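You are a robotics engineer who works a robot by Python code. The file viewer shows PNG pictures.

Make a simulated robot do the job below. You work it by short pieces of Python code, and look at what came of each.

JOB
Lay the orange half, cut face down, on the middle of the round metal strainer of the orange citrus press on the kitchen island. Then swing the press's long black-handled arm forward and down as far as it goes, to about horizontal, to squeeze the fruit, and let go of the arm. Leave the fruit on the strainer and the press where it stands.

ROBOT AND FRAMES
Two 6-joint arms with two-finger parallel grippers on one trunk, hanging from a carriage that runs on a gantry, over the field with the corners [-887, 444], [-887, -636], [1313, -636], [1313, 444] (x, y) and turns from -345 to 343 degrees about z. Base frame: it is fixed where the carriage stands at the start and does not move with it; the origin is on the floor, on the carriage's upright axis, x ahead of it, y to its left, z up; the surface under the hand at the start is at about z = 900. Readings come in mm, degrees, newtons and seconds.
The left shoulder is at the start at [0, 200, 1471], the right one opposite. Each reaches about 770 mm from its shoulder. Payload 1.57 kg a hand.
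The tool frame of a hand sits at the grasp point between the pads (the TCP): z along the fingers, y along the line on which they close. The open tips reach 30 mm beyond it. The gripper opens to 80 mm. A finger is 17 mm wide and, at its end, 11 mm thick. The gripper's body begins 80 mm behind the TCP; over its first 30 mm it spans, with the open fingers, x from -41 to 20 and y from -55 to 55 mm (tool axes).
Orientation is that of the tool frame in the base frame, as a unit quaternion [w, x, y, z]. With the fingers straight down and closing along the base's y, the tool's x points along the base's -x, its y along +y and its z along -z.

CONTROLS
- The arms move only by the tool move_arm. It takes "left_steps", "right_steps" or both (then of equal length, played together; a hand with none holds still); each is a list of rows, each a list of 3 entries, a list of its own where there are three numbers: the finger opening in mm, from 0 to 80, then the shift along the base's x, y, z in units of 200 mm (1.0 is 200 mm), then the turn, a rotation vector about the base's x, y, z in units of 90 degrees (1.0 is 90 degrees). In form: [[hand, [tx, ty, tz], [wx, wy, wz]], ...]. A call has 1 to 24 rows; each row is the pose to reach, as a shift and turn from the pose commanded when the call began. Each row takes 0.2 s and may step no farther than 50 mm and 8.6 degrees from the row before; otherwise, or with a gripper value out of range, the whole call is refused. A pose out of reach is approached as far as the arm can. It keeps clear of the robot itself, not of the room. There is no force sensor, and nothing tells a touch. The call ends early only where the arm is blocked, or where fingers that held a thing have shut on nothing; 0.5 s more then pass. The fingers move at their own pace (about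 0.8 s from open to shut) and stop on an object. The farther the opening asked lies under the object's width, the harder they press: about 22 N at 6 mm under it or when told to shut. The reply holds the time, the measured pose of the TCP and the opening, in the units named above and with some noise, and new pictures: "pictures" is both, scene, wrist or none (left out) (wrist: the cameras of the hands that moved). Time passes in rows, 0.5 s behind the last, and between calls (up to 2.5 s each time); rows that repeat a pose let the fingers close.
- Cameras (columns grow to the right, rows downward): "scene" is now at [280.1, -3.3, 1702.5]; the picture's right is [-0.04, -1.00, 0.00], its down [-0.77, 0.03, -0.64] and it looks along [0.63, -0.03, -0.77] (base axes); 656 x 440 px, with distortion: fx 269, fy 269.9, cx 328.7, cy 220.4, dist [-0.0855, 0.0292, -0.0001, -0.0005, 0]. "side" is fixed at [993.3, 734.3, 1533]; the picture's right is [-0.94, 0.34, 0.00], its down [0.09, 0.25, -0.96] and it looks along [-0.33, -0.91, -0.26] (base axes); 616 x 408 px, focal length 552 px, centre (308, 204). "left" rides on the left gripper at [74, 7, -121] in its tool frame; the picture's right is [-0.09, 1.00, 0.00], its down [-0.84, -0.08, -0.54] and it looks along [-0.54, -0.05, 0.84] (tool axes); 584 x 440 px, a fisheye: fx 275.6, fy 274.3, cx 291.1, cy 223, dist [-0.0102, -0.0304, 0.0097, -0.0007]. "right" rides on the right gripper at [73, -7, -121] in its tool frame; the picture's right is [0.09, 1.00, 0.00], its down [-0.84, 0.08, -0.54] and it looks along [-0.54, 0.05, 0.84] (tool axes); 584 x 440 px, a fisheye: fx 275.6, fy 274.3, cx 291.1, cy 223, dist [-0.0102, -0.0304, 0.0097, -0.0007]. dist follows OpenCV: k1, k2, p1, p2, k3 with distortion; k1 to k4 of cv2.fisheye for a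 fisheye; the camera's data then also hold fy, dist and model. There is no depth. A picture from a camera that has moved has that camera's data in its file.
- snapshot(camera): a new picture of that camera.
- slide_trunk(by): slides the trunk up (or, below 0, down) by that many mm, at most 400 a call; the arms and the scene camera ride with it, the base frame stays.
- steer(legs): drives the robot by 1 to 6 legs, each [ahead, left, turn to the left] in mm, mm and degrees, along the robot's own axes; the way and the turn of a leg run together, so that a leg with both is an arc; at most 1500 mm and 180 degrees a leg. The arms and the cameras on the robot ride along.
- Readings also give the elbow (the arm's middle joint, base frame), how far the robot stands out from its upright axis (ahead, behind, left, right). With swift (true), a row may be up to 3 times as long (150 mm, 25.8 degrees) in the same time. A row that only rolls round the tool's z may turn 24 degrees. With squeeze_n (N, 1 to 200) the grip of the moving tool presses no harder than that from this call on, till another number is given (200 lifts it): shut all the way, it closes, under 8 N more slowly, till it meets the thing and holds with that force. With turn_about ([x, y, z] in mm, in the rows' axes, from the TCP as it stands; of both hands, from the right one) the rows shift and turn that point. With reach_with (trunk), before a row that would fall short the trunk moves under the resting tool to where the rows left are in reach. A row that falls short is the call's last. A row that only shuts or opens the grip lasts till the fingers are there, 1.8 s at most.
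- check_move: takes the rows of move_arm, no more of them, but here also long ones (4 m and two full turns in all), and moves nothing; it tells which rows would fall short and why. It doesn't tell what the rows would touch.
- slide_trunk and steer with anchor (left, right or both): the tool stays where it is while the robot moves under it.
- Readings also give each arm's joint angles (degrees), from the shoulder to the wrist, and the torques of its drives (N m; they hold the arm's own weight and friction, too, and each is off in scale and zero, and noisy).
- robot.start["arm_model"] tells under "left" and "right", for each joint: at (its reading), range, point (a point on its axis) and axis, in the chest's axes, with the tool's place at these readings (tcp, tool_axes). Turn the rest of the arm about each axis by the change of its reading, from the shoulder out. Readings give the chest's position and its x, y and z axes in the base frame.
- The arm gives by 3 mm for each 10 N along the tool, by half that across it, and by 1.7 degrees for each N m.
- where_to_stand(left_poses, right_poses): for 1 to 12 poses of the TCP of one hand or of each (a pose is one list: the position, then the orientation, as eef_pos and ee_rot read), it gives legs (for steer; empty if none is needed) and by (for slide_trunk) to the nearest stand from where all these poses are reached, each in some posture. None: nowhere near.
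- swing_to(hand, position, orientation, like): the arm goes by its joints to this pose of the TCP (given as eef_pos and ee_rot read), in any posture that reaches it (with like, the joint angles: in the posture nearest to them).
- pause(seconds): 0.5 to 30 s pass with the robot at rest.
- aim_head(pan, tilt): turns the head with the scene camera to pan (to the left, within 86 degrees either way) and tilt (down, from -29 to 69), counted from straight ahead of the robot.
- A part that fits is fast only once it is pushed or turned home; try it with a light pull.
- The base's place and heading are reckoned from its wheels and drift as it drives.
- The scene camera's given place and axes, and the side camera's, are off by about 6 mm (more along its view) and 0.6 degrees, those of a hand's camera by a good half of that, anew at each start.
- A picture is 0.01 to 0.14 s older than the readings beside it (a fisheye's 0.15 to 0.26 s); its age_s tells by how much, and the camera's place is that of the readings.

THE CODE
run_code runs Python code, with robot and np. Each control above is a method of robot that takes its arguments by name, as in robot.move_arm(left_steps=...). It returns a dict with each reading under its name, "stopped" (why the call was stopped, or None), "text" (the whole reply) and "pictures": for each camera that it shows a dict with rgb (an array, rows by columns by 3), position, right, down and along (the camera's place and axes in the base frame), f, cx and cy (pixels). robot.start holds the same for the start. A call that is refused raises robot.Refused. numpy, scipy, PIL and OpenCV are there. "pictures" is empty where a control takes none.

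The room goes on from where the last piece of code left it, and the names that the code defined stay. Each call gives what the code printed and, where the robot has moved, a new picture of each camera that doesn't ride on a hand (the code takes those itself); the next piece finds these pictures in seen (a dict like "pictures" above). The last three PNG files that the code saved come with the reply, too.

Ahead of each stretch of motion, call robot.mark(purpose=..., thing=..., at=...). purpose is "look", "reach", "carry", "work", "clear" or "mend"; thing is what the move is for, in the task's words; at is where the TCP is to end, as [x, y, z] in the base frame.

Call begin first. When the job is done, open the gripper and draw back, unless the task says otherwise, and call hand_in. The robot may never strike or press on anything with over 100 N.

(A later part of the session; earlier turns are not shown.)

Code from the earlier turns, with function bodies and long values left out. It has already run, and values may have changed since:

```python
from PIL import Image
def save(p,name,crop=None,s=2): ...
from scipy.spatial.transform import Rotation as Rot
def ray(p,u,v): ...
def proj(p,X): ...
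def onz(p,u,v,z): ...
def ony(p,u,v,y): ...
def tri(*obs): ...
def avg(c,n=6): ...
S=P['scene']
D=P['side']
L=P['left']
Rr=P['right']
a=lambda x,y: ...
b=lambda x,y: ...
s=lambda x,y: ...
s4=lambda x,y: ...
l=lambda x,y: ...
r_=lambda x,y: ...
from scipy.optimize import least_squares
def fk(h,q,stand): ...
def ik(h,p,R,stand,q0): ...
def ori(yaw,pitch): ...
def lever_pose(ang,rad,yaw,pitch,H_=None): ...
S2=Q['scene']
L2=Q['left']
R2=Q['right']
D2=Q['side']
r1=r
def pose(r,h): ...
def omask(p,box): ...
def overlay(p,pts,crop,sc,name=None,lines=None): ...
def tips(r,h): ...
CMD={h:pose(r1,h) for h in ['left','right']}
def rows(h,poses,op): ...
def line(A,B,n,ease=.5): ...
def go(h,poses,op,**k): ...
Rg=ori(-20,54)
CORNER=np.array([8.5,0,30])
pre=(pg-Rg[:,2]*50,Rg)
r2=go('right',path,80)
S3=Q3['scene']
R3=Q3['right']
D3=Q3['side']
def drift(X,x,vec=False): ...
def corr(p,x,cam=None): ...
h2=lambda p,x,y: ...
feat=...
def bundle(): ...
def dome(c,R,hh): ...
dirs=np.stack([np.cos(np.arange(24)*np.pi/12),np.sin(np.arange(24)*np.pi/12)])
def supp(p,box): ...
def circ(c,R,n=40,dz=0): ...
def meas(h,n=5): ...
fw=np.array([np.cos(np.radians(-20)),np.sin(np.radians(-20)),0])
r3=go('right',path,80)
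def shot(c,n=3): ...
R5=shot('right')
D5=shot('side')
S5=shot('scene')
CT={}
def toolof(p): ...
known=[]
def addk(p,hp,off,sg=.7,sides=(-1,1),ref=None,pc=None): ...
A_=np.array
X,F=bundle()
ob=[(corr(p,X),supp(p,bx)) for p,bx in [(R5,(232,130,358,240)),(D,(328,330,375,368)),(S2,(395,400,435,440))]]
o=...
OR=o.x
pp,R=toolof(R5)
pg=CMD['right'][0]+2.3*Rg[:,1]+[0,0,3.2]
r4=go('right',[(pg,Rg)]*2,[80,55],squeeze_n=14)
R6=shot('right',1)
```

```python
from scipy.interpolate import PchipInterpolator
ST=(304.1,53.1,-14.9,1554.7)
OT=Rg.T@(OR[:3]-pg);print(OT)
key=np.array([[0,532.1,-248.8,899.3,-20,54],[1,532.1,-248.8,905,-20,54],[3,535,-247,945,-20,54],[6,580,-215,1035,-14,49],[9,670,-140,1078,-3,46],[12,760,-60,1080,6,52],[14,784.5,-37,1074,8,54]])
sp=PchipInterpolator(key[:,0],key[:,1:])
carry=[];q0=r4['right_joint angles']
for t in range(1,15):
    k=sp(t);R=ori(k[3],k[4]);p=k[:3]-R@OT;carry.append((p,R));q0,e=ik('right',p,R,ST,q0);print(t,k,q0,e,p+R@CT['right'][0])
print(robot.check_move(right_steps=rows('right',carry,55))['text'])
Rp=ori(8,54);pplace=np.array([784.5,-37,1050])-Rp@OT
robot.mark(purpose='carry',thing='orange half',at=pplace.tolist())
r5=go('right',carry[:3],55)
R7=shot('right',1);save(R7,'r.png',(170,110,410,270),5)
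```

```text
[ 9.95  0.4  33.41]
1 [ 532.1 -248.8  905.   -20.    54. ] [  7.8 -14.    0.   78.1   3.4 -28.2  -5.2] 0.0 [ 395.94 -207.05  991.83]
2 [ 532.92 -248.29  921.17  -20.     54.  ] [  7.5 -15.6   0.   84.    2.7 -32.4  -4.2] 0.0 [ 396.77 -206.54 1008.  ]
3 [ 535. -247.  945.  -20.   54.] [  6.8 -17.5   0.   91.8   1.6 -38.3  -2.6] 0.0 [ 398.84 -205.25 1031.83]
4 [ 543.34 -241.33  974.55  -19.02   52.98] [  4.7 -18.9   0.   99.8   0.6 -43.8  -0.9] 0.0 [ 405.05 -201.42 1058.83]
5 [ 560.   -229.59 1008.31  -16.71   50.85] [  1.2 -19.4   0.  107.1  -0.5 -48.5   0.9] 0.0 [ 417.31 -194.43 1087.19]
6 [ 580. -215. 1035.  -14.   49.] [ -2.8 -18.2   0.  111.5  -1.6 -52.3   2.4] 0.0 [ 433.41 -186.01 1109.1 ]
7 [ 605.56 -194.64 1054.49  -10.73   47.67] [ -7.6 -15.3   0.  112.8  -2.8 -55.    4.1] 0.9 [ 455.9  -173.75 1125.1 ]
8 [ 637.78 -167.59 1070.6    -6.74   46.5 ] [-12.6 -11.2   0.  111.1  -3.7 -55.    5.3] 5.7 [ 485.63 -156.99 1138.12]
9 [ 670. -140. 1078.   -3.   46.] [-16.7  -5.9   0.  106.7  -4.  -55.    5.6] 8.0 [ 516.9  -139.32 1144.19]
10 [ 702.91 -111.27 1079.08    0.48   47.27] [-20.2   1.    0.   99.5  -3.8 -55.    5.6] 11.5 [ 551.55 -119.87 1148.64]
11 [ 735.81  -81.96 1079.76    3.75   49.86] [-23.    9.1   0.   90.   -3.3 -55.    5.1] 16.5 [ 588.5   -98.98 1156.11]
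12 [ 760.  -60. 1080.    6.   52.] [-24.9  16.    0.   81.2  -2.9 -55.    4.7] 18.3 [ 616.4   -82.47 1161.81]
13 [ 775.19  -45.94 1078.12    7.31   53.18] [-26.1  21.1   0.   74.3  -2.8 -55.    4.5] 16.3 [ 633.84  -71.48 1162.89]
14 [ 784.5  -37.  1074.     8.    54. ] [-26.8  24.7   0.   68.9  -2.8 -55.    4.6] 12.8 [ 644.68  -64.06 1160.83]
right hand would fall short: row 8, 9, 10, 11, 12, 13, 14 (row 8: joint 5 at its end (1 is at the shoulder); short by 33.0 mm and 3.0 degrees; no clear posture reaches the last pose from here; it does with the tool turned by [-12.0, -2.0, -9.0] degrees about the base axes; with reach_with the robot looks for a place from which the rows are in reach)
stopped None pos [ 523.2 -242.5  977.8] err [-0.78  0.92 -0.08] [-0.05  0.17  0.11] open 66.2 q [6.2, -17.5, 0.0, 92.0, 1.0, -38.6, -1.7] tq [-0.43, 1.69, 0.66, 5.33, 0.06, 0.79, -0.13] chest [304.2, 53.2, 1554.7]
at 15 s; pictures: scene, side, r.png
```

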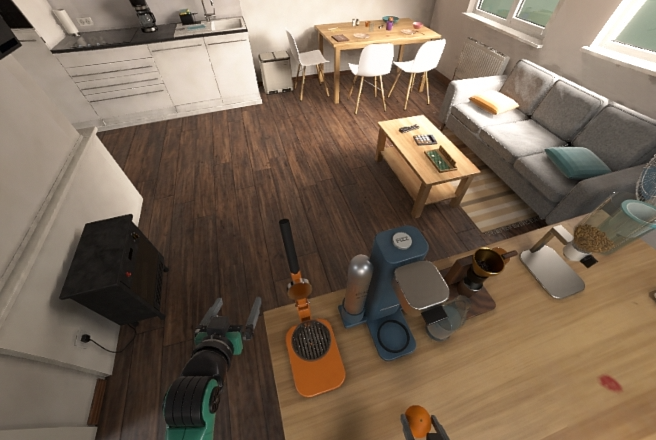

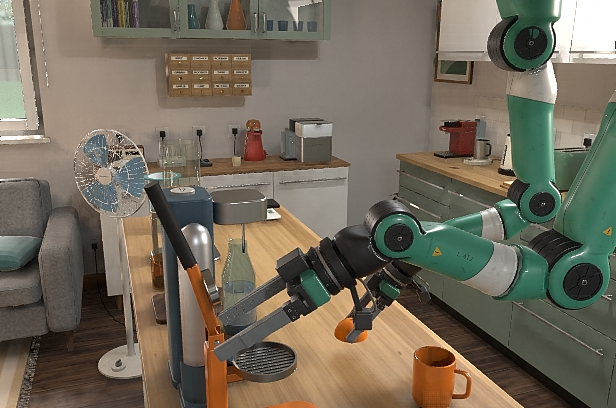

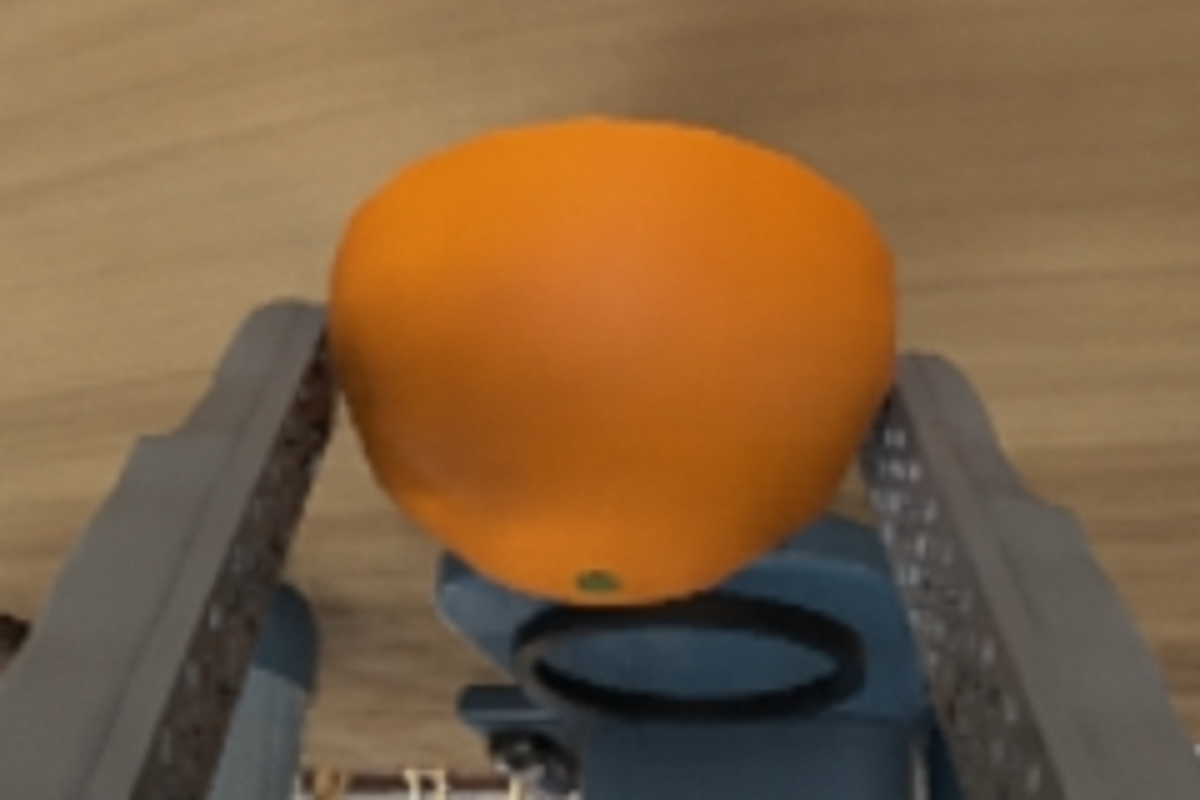

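```python
def maxpitch(c,yaw,lim=-53.5):
    lo,hi=30,65
    for i in range(9):
        m=(lo+hi)/2;R=ori(yaw,m);q,e=ik('right',c-R@OT,R,ST,[-20,10,0,85,0,-50,0])
        if e<.1 and q[5]>lim: lo=m
        else: hi=m
    return round(lo,1)
for t in range(4,15):
    k=sp(t);print(t,k,maxpitch(k[:3],k[3]))
for z in (1066,1060,1055,1050): print(z,maxpitch(np.array([784.5,-37,z]),10),maxpitch(np.array([784.5,-37,z]),10,-54.9))
```

```text
4 [ 543.34 -241.33  974.55  -19.02   52.98] 58.4
5 [ 560.   -229.59 1008.31  -16.71   50.85] 53.5
6 [ 580. -215. 1035.  -14.   49.] 49.6
7 [ 605.56 -194.64 1054.49  -10.73   47.67] 46.5
8 [ 637.78 -167.59 1070.6    -6.74   46.5 ] 43.9
9 [ 670. -140. 1078.   -3.   46.] 42.6
10 [ 702.91 -111.27 1079.08    0.48   47.27] 42.6
11 [ 735.81  -81.96 1079.76    3.75   49.86] 43.5
12 [ 760.  -60. 1080.    6.   52.] 44.7
13 [ 775.19  -45.94 1078.12    7.31   53.18] 46.1
14 [ 784.5  -37.  1074.     8.    54. ] 47.8
1066 49.5 50.6
1060 50.8 52.0
1055 51.9 53.2
1050 53.1 54.4
at 15 s; pictures: none, as the robot has not moved
```

```python
key=np.array([[3,535,-247,945,-20,54],[6,580,-215,1032,-14,48.5],[9,670,-140,1076,-3,42.3],[12,760,-60,1080,7,44.2],[14,782,-39,1074,9.7,47.2],[15,784.5,-37,1069,10,48.6]])
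sp=PchipInterpolator(key[:,0],key[:,1:])
carry=[]
for t in range(4,16):
    k=sp(t);R=ori(k[3],k[4]);carry.append((k[:3]-R@OT,R))
t=robot.check_move(right_steps=rows('right',carry,55))['text'];print(t)
if 'every row' in t:
    r6=go('right',carry,55)
    R8=shot('right',1);D8=shot('side',1);S8=shot('scene',1);L8=shot('left',1)
    print(toolof(R8)[0])
    SC=np.array([784.5,-37,1058.5])
    oc=np.array([carry[-1][0]+carry[-1][1]@(OT+Rg.T@v) for v in np.vstack([circ([0,0,0],36,24),[0,0,36]])])
    pts=np.vstack([circ(SC,51.5),oc])
    overlay(corr(R8,X),pts,(160,60,430,270),4,'r.png')
    Image.fromarray(np.hstack([overlay(corr(D8,X),pts,(220,300,310,390),7),overlay(corr(S8,X),pts,(266,295,356,385),7)])).save('a.png')
    overlay(corr(L8,X),pts,(10,0,160,130),6,'l.png')
```

```text
every row is in reach
stopped None pos [ 770.2  -41.3 1099.3] err [ 0.04 -1.36 -1.34] [-0.05  0.12  0.17] open 66.2 q [-26.1, 21.6, 0.0, 72.7, -0.9, -52.9, 1.2] tq [-0.48, 9.5, 0.75, 6.29, -0.03, 0.76, -0.07] chest [304.2, 53.1, 1554.7]
[ 770.76  -41.01 1100.25]
at 18 s; pictures: scene, side, r.png, a.png, l.png
```

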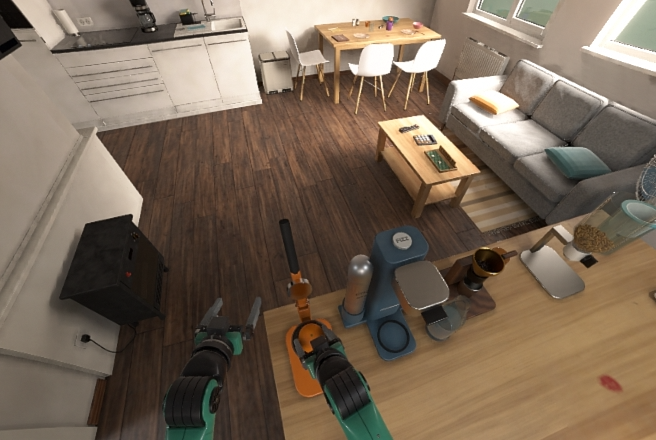

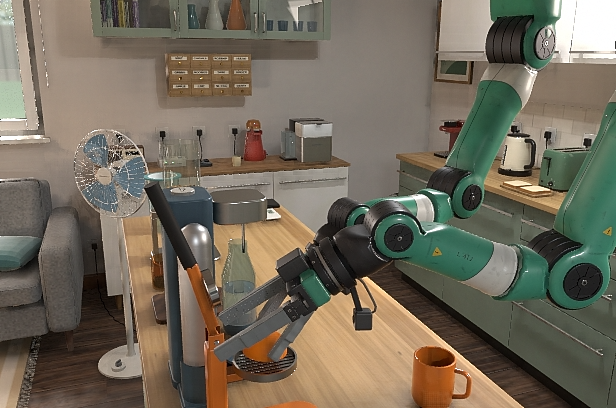

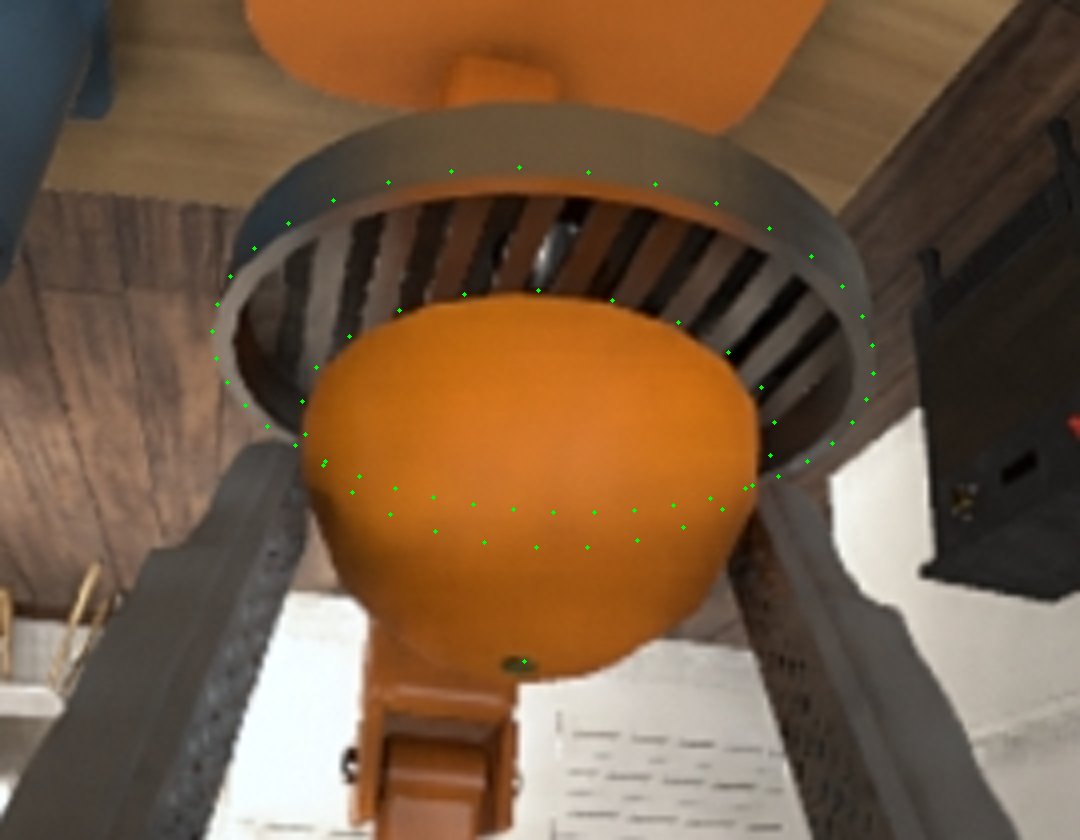

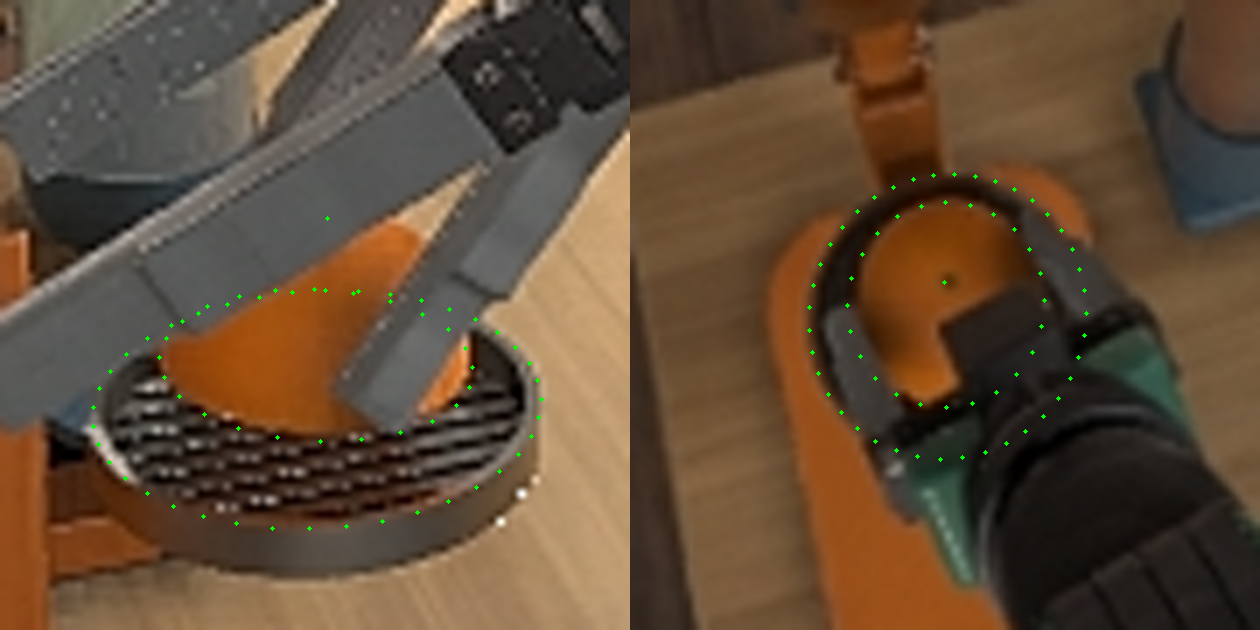

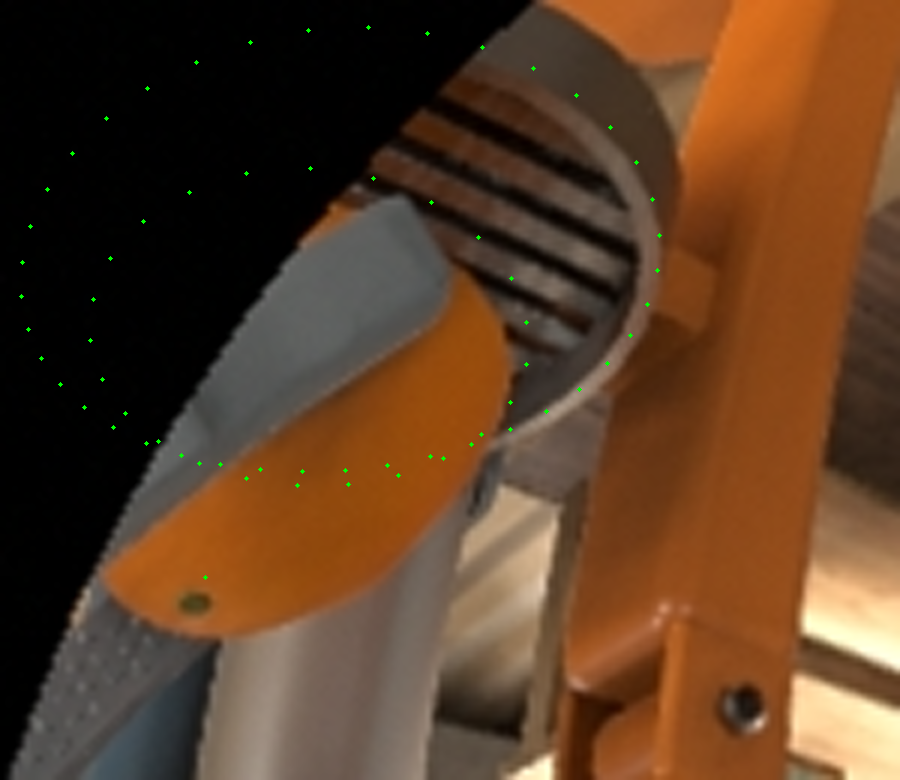

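```python
def fp(c,yaw,pitch):
    R=ori(yaw,pitch);return (np.array(c,float)-R@OT,R)
path=[fp([785,-36.3,1061],10,50.5),fp([785,-36.3,1054],10,52.2),fp([785,-36.3,1050.2],10,53.2)]
print(robot.check_move(right_steps=rows('right',path,55))['text'])
robot.mark(purpose='carry',thing='orange half',at=path[-1][0].tolist())
r7=go('right',path,55)
R9=shot('right',1);L9=shot('left',1);D9=shot('side',1)
SC=np.array([785,-37,1059.8])
oc=np.array([path[-1][0]+path[-1][1]@(OT+Rg.T@v) for v in np.vstack([circ([0,0,0],36,24),[0,0,36]])])
pts=np.vstack([circ(SC,51.5),oc])
overlay(corr(R9,X),pts,(160,60,430,270),4,'r.png');overlay(corr(L9,X),None,(10,0,160,130),6,'l.png');overlay(corr(D9,X),None,(220,310,310,390),8,'a.png');
```

```text
every row is in reach
stopped None pos [ 773.5  -38.1 1082.8] err [ 0.29  0.69 -0.11] [-0.02  0.29  0.16] open 65.7 q [-26.2, 25.8, 0.0, 64.6, -0.9, -53.9, 1.5] tq [0.43, 9.74, 0.74, 5.13, -0.06, 0.58, -0.13] chest [304.2, 53.2, 1554.7]
at 19 s; pictures: scene, side, r.png, l.png, a.png
```

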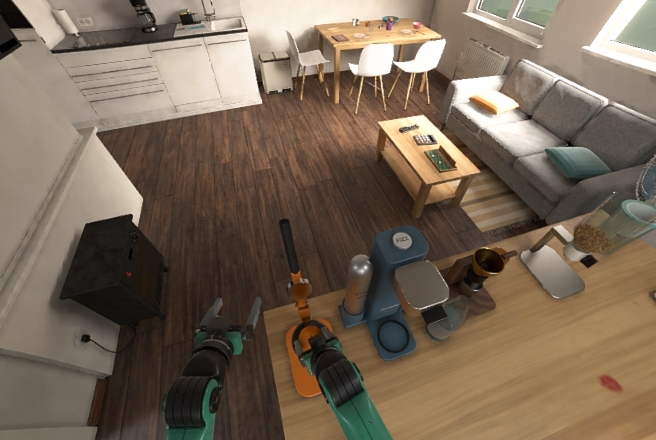

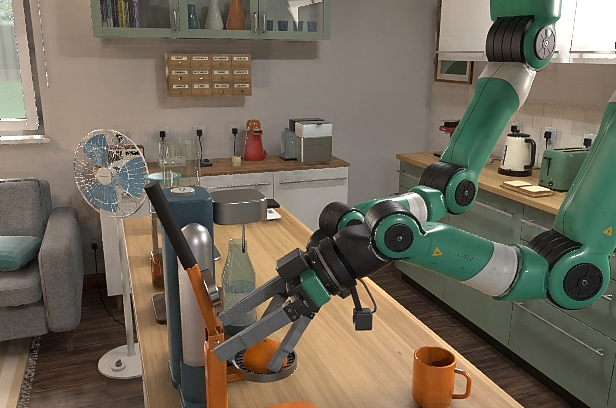

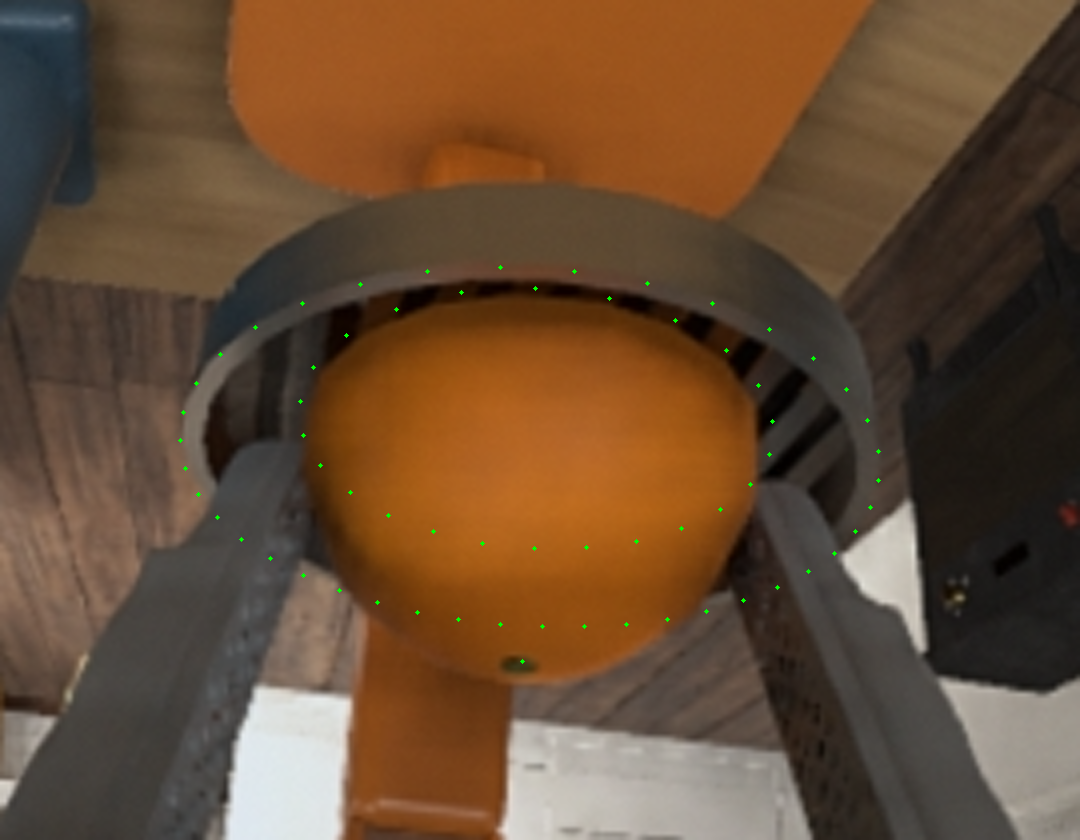

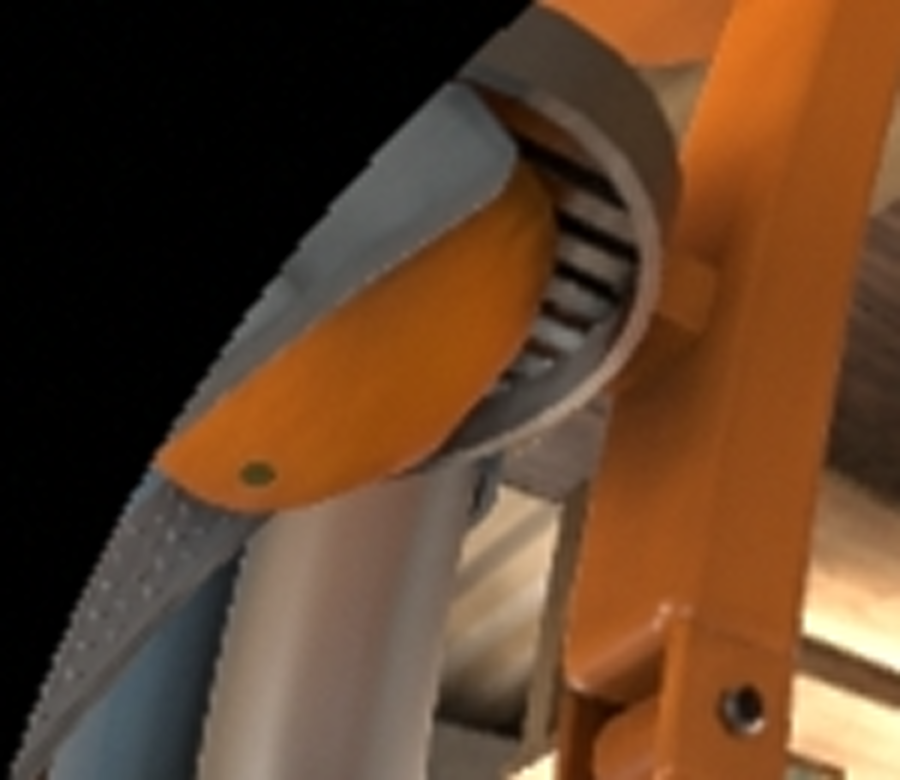

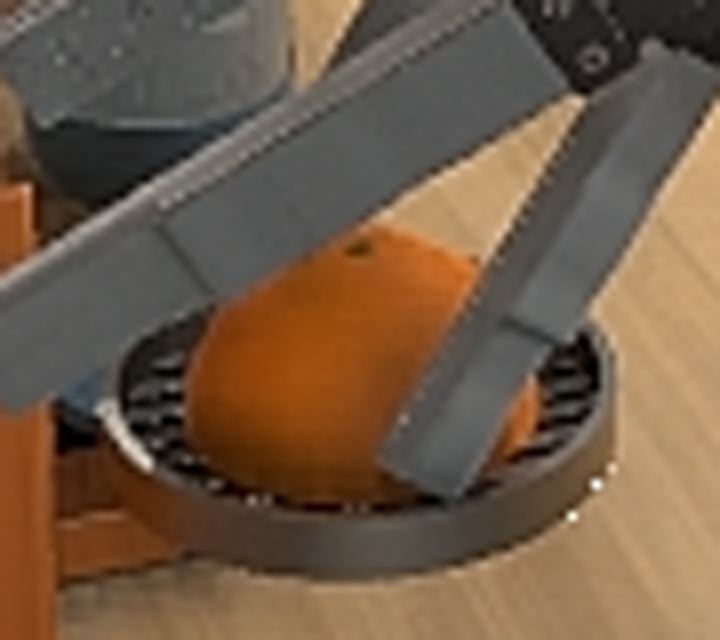

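```python
p0=fp([785,-36.3,1049],10,53.5)
path=[p0,p0,fp([785,-36.3,1062],10,50.2),fp([778,-37.5,1084],10,45),fp([756,-42,1100],9,40.5),fp([718,-58,1104],6,38),fp([680,-88,1102],1,37),fp([646,-122,1096],-5,37),fp([618,-158,1090],-11,37),fp([602,-185,1086],-15,37),fp([597,-195,1085],-16,37)]
ops=[55,75,75]+[80]*8
t=robot.check_move(right_steps=rows('right',path,ops))['text'];print(t)
if 'every row' in t:
    robot.mark(purpose='clear',thing='orange half',at=path[-1][0].tolist())
    r8=go('right',path,ops)
    R10=shot('right',1);L10=shot('left',1);D10=shot('side',1);S10=shot('scene',1)
    pts=np.vstack([circ(SC,51.5),circ([785,-37,1050],36,16),[785,-37,1086]])
    Image.fromarray(np.hstack([overlay(corr(D10,X),pts,(220,300,310,390),7),overlay(corr(S10,X),pts,(266,295,356,385),7)])).save('a.png')
    overlay(corr(L10,X),None,(20,0,200,300),4,'l.png');save(R10,'r.png')
```

```text
every row is in reach
stopped None pos [ 577.6 -191.4 1111.2] err [ 0.6  -1.72 -1.85] [-0.2   0.16  0.22] open 79.7 q [-14.6, -22.4, 0.0, 117.2, -17.9, -44.4, 22.4] tq [-0.62, 1.61, 0.71, 5.32, -0.26, 0.68, -0.07] chest [304.2, 53.1, 1554.7]
at 27 s; pictures: scene, side, a.png, l.png, r.png
```

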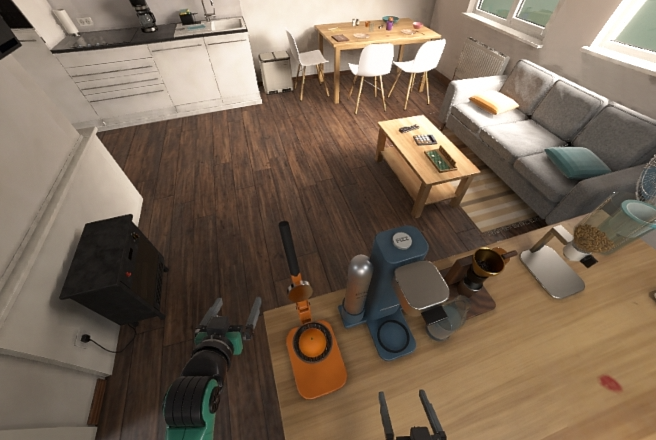

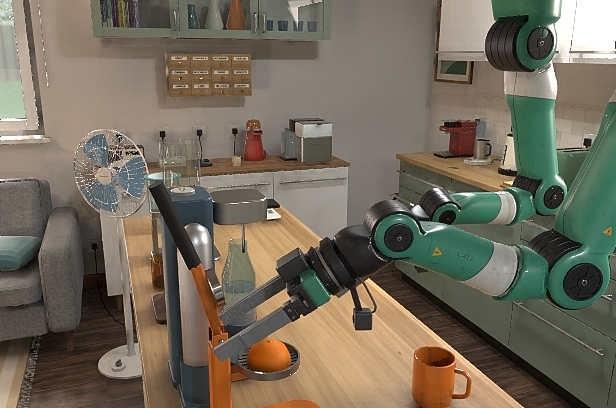

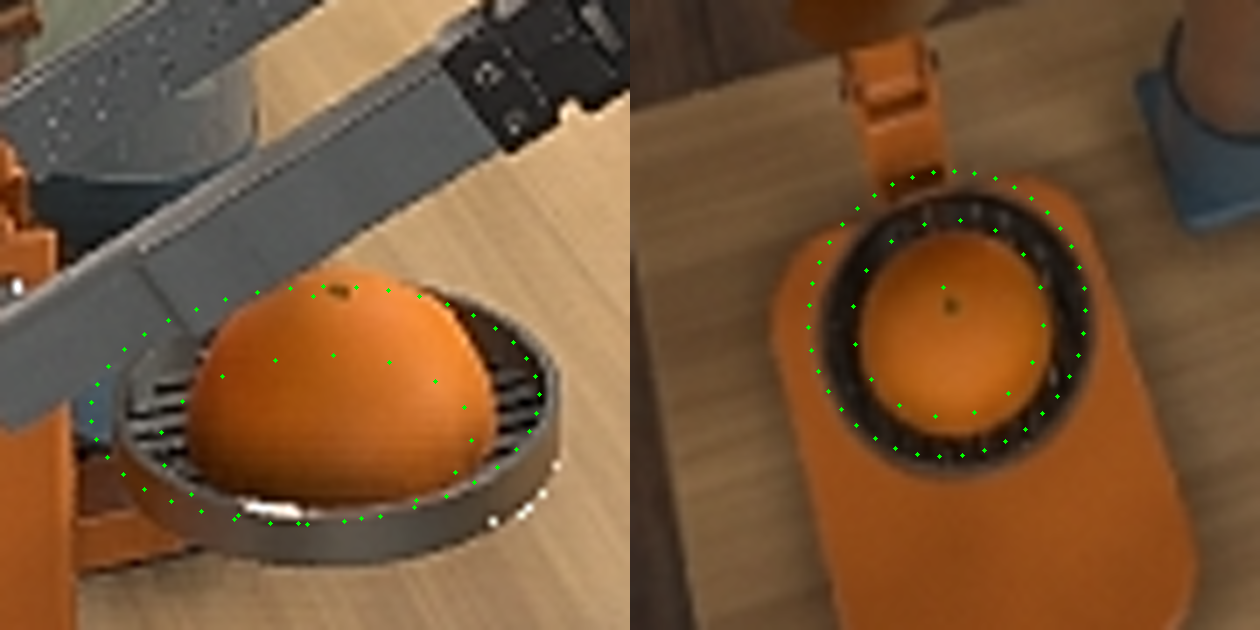

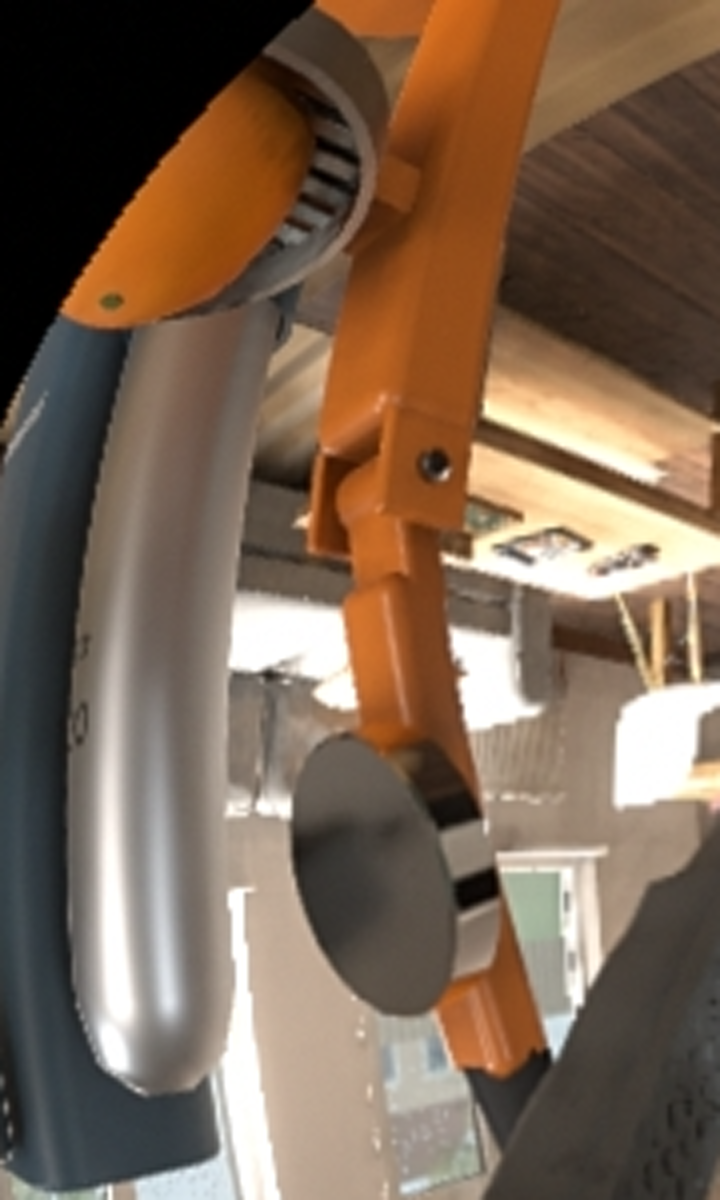

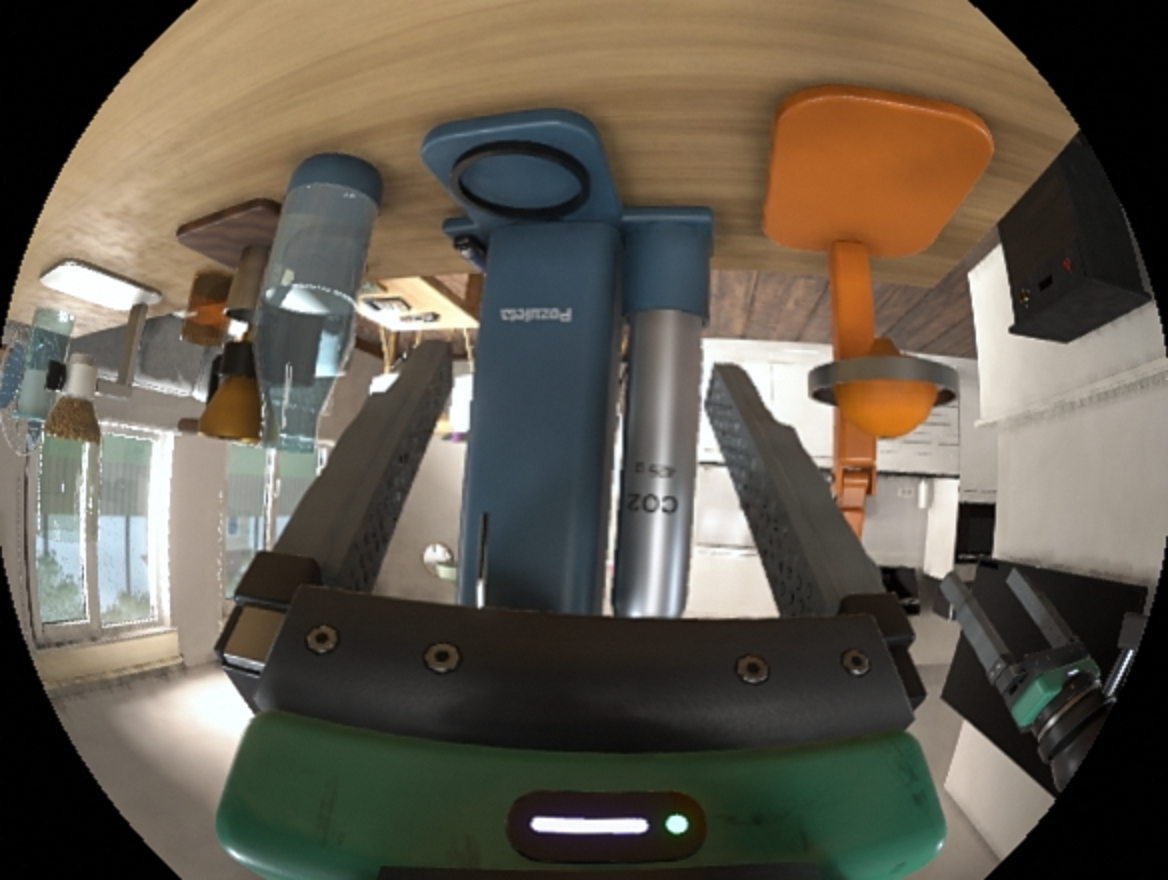

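```python
print(r8['text'])
save(D10,'a.png',(120,168,320,408),5);save(S10,'s.png',(260,210,370,410),6)
```

```text
clock: 26.7
left_eef_pos: [857.3, 111.4, 1204.6]
left_ee_rot: [0.476, 0.114, 0.87, -0.062]
left_opening: 80.0
left_joint angles: [0.0, 12.9, 0.0, 99.5, 0.0, -55.0, 0.0]
left_joint torques: [-0.49, 8.54, 0.19, 4.53, -0.11, 0.93, 0.08]
left_elbow: [452.3, 220.5, 1267.0]
right_eef_pos: [577.6, -191.4, 1111.2]
right_ee_rot: [0.441, 0.122, 0.887, -0.063]
right_opening: 79.7
right_joint angles: [-14.6, -22.4, 0.0, 117.2, -17.9, -44.4, 22.4]
right_joint torques: [-0.62, 1.61, 0.71, 5.32, -0.26, 0.68, -0.07]
right_elbow: [168.3, -138.6, 1262.0]
right joints allow a turn about the tool's z of: [150.0, -190.0]
trunk travel left (down, up): [-634.0, 2.0]
robot x, y, heading: [301.7, 51.3, -14.8]
stands out: [550.0, 141.0, 263.0, 277.0]
chest position: [304.2, 53.1, 1554.7]
chest axes: [[0.9664, -0.2571, 0.0], [0.2571, 0.9664, 0.0], [0.0, 0.0, 1.0]]
head pan, tilt: [-2.4, 50.6]
at 27 s; pictures: a.png, s.png
```

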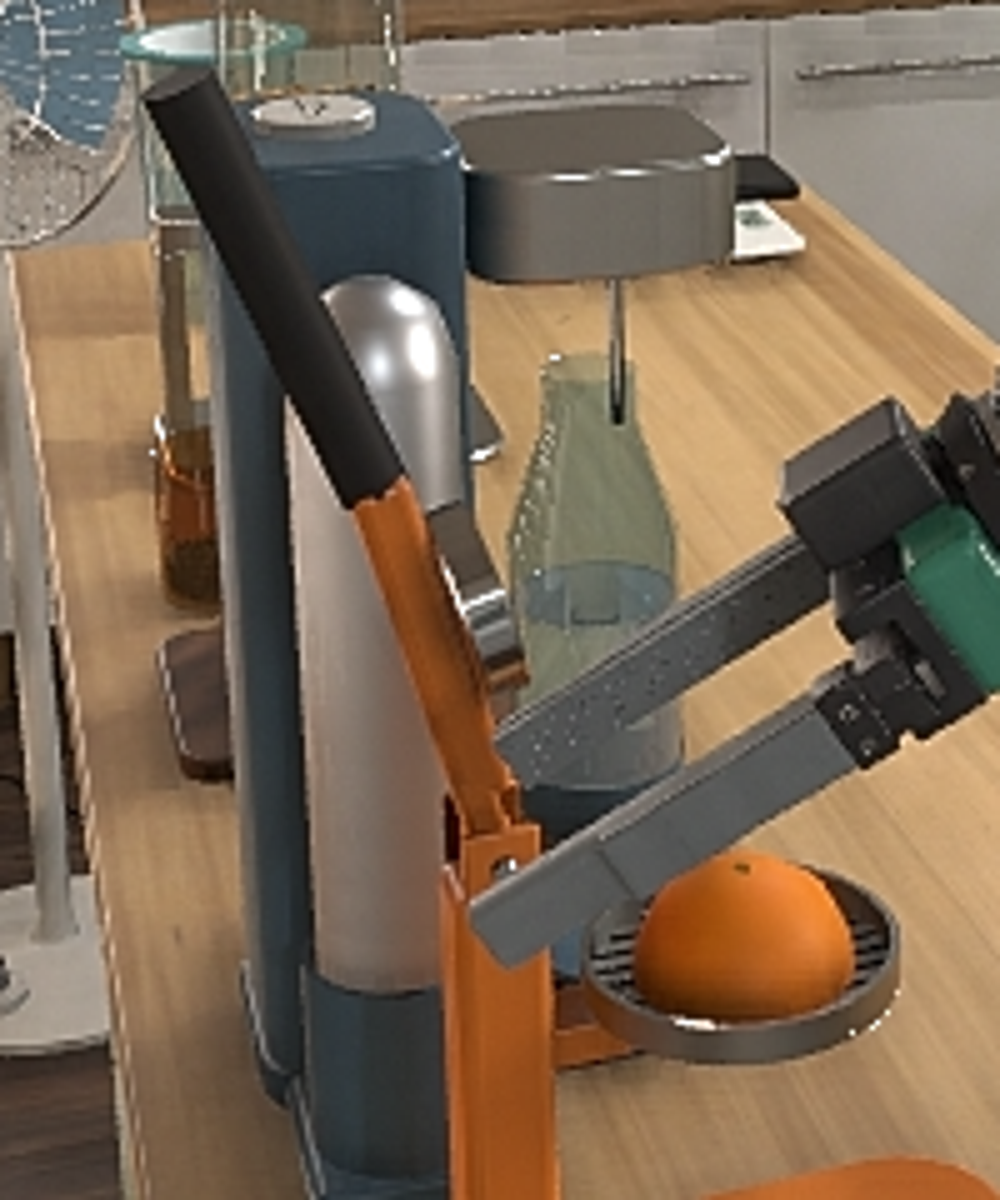

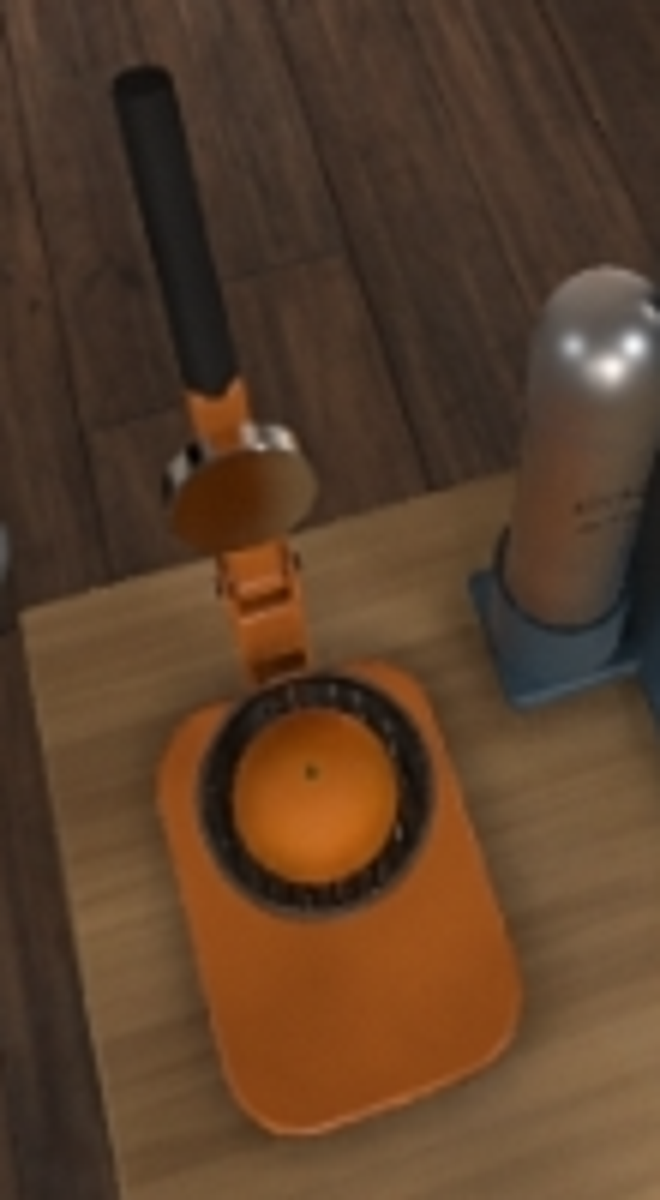

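```python
Dc,Sc,Lc,Rc=[corr(p,X) for p in (D10,S10,L10,R10)]
a2=lambda x,y:(Dc,120+x/5,168+y/5);s6=lambda x,y:(Sc,260+x/6,210+y/6);l4=lambda x,y:(Lc,20+x/4,y/4)
tip=tri(a2(179,85),s6(143,83));print('tip',tip)
print('grip',tri(a2(379,490),s6(212,383)))
pin=tri(a2(504,870),s6(218,580),l4(435,464));print('pin',pin)
print('pinR',onz(*s6(298,560),1110.5))
print('stem',tri(a2(743,867),s6(311,771),l4(112,301)))
print('strainer',tri(a2(741,945),s6(315,793)),onz(*s6(315,793),1059.5))
print('disc',tri(s6(243,501),l4(373,874)))
print('base edges',[onz(*s6(*q),913) for q in [(160,815),(226,1085),(432,715),(518,970),(325,1130),(480,1067)]])
# handle width
print(np.linalg.norm(ony(*a2(145,98),-36)-ony(*a2(214,72),-36)),np.linalg.norm(onz(*s6(114,88),1357)-onz(*s6(173,77),1357)))
```

```text
tip (array([ 936.1,  -35.2, 1357.5]), [0.0, 0.0])
grip (array([ 887.7,  -35.7, 1231.3]), [0.0, 0.0])
pin (array([ 859.5,  -19.7, 1110.5]), [0.9, 1.2, 0.4])
pinR [ 859.51  -55.29 1110.5 ]
stem (array([ 778.7,  -38. , 1086.5]), [0.5, 0.3, 0.7])
strainer (array([ 778.3,  -38.4, 1057.2]), [1.1, 1.1]) [ 776.69  -37.95 1059.5 ]
disc (array([ 856.3,  -36.2, 1192.4]), [1.1, 1.1])
base edges [array([829.04,  38.08, 913.  ]), array([699.71,  33.97, 913.  ]), array([ 836.98, -111.08,  913.  ]), array([ 706.31, -113.82,  913.  ]), array([668.31,  -5.75, 913.  ]), array([671.84, -82.76, 913.  ])]
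19.771548940999566 20.3394886393563
at 27 s; pictures: none, as the robot has not moved
```

```python
H=np.array([859.8,-37.3,1110.5]);AX=Rot.from_euler('z',1.4,degrees=True).apply([0,-1,0])
T0=np.array([936.1,-35.4,1357.5]);U0=T0-np.array([887.7,-36.6,1231.3]);U0/=np.linalg.norm(U0);G0=T0-55*U0
def lp(th,yaw,pitch,sg=-1):
    Rr_=Rot.from_rotvec(AX*th,degrees=True);u=Rr_.apply(U0)
    z=ori(yaw,pitch)[:,2];x=sg*(u-(u@z)*z);x/=np.linalg.norm(x)
    return H+Rr_.apply(G0-H),np.stack([x,np.cross(z,x),z],1)
print(G0,np.linalg.norm(G0-H))
for y0,y1,p0_,p1_ in [(-58,-62,8,25),(-58,-72,8,20),(-58,-80,8,20),(-58,-78,8,15)]:
    print(y0,y1,p0_,p1_);q0=[0,40,0,50,80,-45,-70]
    for th in [0,20,40,60,80,95,105,110,115]:
        f=min(1,th/105)**2
        p,R=lp(th,y0+(y1-y0)*f,p0_+(p1_-p0_)*f);q0,e=ik('left',p,R,ST,q0);print(th,p,q0,e,R[:,1])
```

```text
[ 916.41  -35.89 1306.15] 203.67824745435394
-58 -62 8 25
0 [ 916.41  -35.89 1306.15] [  3.1  38.6   0.   59.2  72.1 -48.6 -54.2] 0.0 [ 0.78  0.54 -0.31]
20 [ 846.1   -37.61 1313.72] [  0.7  24.1   0.   87.5  59.6 -52.6 -53.4] 0.0 [ 0.85  0.53 -0.01]
40 [ 777.44  -39.28 1296.77] [ -2.6  11.9   0.  103.9  53.1 -54.  -64.4] 0.0 [0.84 0.45 0.29]
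60 [ 718.72  -40.72 1257.36] [ -6.5   1.2   0.  110.9  49.7 -51.5 -85.5] 0.0 [0.75 0.27 0.61]
80 [ 677.01  -41.74 1200.24] [ -10.4   -6.     0.   108.8   49.2  -46.2 -115.1] 0.0 [ 0.52 -0.02  0.86]
95 [ 660.02  -42.15 1149.86] [ -12.3   -7.7    0.   101.8   50.5  -42.3 -140. ] 0.0 [ 0.27 -0.27  0.92]
105 [ 656.22  -42.25 1114.56] [ -12.9   -6.7    0.    95.    51.8  -40.4 -156.1] 0.0 [ 0.1  -0.42  0.9 ]
110 [ 656.64  -42.24 1096.79] [ -12.9   -5.9    0.    89.9   56.2  -37.8 -166.8] 0.0 [ 0.03 -0.46  0.89]
115 [ 658.61  -42.19 1079.13] [ -13.8   -5.     0.    86.2   56.2  -35.5 -172. ] 6.0 [-0.05 -0.49  0.87]
-58 -72 8 20
0 [ 916.41  -35.89 1306.15] [  3.1  38.6   0.   59.2  72.1 -48.6 -54.2] 0.0 [ 0.78  0.54 -0.31]
20 [ 846.1   -37.61 1313.72] [  0.8  24.2   0.   87.1  60.4 -52.8 -54.1] 0.0 [ 0.85  0.52 -0.01]
40 [ 777.44  -39.28 1296.77] [ -1.8  12.4   0.  102.6  56.1 -54.7 -67.3] 0.0 [0.85 0.43 0.3 ]
60 [ 718.72  -40.72 1257.36] [ -4.3   2.2   0.  108.1  56.7 -53.5 -92. ] 0.0 [0.75 0.24 0.61]
80 [ 677.01  -41.74 1200.24] [  -5.9   -3.9    0.   104.    61.5  -51.4 -126.1] 0.0 [ 0.52 -0.02  0.86]
95 [ 660.02  -42.15 1149.86] [  -6.    -4.4    0.    94.9   66.4  -51.1 -154. ] 0.0 [ 0.27 -0.22  0.94]
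105 [ 656.22  -42.25 1114.56] [  -5.4   -2.3    0.    86.1   69.4  -51.9 -172. ] 0.2 [ 0.11 -0.33  0.94]
110 [ 656.64  -42.24 1096.79] [  -7.3   -2.3    0.    85.9   64.9  -49.8 -172. ] 14.3 [ 0.02 -0.35  0.94]
115 [ 658.61  -42.19 1079.13] [  -9.4   -2.     0.    85.1   60.5  -47.1 -172. ] 27.8 [-0.06 -0.37  0.93]
-58 -80 8 20
0 [ 916.41  -35.89 1306.15] [  3.1  38.6   0.   59.2  72.1 -48.6 -54.2] 0.0 [ 0.78  0.54 -0.31]
20 [ 846.1   -37.61 1313.72] [  1.   24.4   0.   86.9  60.7 -53.1 -54.4] 0.0 [ 0.85  0.52 -0.02]
40 [ 777.44  -39.28 1296.77] [ -1.4  12.7   0.  101.7  57.6 -55.  -69. ] 1.9 [0.86 0.41 0.3 ]
60 [ 718.72  -40.72 1257.36] [ -3.4   3.1   0.  106.5  59.7 -55.  -95.5] 3.2 [0.76 0.21 0.62]
80 [ 677.01  -41.74 1200.24] [  -4.4   -2.2    0.   101.4   65.1  -55.  -130.2] 5.4 [ 0.52 -0.06  0.85]
95 [ 660.02  -42.15 1149.86] [  -4.9   -2.3    0.    91.6   69.3  -55.  -157.3] 10.9 [ 0.27 -0.24  0.93]
105 [ 656.22  -42.25 1114.56] [  -5.5   -0.3    0.    83.7   69.7  -55.  -172. ] 16.9 [ 0.11 -0.33  0.94]
110 [ 656.64  -42.24 1096.79] [  -6.4    0.2    0.    83.4   65.4  -55.  -172. ] 23.0 [ 0.02 -0.34  0.94]
115 [ 658.61  -42.19 1079.13] [  -7.3    1.     0.    82.9   61.1  -55.  -172. ] 35.3 [-0.06 -0.35  0.93]
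-58 -78 8 15
0 [ 916.41  -35.89 1306.15] [  3.1  38.6   0.   59.2  72.1 -48.6 -54.2] 0.0 [ 0.78  0.54 -0.31]
20 [ 846.1   -37.61 1313.72] [  0.9  24.3   0.   86.8  60.9 -52.9 -54.6] 0.0 [ 0.85  0.52 -0.02]
40 [ 777.44  -39.28 1296.77] [ -1.3  12.6   0.  101.6  58.3 -54.8 -69.4] 0.0 [0.86 0.42 0.3 ]
60 [ 718.72  -40.72 1257.36] [ -3.    2.8   0.  105.9  61.6 -54.3 -96.6] 0.0 [0.75 0.24 0.61]
80 [ 677.01  -41.74 1200.24] [  -3.5   -2.4    0.    99.7   69.5  -54.5 -133.1] 0.0 [ 0.52 -0.    0.86]
95 [ 660.02  -42.15 1149.86] [  -3.6   -2.2    0.    88.5   75.9  -55.  -162.4] 4.2 [ 0.28 -0.16  0.95]
105 [ 656.22  -42.25 1114.56] [  -4.7   -0.8    0.    83.7   72.9  -55.  -172. ] 17.4 [ 0.11 -0.24  0.96]
110 [ 656.64  -42.24 1096.79] [  -5.5   -0.4    0.    83.7   68.4  -55.  -172. ] 30.5 [ 0.02 -0.26  0.97]
115 [ 658.61  -42.19 1079.13] [  -6.8    0.     0.    83.5   64.   -53.8 -172. ] 45.0 [-0.06 -0.28  0.96]
at 27 s; pictures: none, as the robot has not moved
```

```python
def arc(th):
    f=min(1,th/105)**2;return lp(th,-58-2*f,7+18*f+max(0,th-105)*.4)
CMD['left']=pose(r8,'left')
gp,gR=arc(0);prel=(gp-62*gR[:,2],gR)
path=line(CMD['left'],prel,9,ease=.6)
for p,R in path+[arc(t) for t in (0,30,60,90,105)]: print(p,'cam',p+R@CT['left'][0],'body',p+R@np.array([20,-55,-80]))
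t=robot.check_move(left_steps=rows('left',path+[arc(t) for t in range(0,111,10)],56))['text'];print(t)
if 'every row' in t:
    robot.mark(purpose='reach',thing="press's black-handled arm",at=gp.tolist())
    r9=go('left',path,56)
    L11=shot('left',1);D11=shot('side',1);S11=shot('scene',1)
    pts=[T0-k*U0 for k in range(0,136,15)]+[G0]
    overlay(corr(L11,X),pts,(0,0,584,440),2,'l.png');overlay(corr(S11,X),pts+tips(r9,'left'),(220,200,360,340),6,'s.png')
```

```text
[ 859.02  105.22 1211.69] cam [ 725.63  155.02 1211.66] body [ 767.78   76.72 1237.91]
[ 861.66   95.75 1222.56] cam [ 731.68  153.63 1217.39] body [ 768.39   74.34 1248.37]
[ 864.95   83.93 1236.12] cam [ 740.05  151.2  1224.07] body [ 769.79   71.48 1260.88]
[ 868.64   70.7  1251.3 ] cam [ 750.42  147.42 1231.02] body [ 772.22   68.3  1274.15]
[ 872.46   57.   1267.01] cam [ 762.21  142.22 1237.75] body [ 775.72   64.92 1287.12]
[ 876.14   43.77 1282.19] cam [ 774.49  135.82 1243.91] body [ 780.05   61.42 1298.93]
[ 879.43   31.95 1295.75] cam [ 786.11  128.9  1249.23] body [ 784.71   57.99 1308.94]
[ 882.07   22.48 1306.61] cam [ 795.8   122.49 1253.44] body [ 788.96   54.97 1316.6 ]
[ 883.8    16.3  1313.71] cam [ 802.29  117.89 1256.18] body [ 791.99   52.85 1321.45]
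[ 916.41  -35.89 1306.15] cam [ 834.9    65.7  1248.63] body [ 824.6     0.66 1313.89]
[ 811.03  -38.46 1308.25] cam [ 757.51   82.13 1254.71] body [ 723.23    4.92 1292.91]
[ 718.72  -40.72 1257.36] cam [ 695.64   97.6  1232.72] body [ 646.18   19.42 1226.59]
[ 664.21  -42.05 1167.12] cam [ 668.68   96.04 1201.5 ] body [ 622.56   43.82 1140.35]
[ 656.22  -42.25 1114.56] cam [ 667.58   83.08 1181.16] body [ 631.92   52.9  1101.09]
left hand would fall short: row 9 (row 9: joint 5 at its end (1 is at the shoulder); short by 9.0 mm and 3.0 degrees; another posture of the arm reaches the last pose; with reach_with the robot looks for a place from which the rows are in reach)
at 27 s; pictures: scene, side
```

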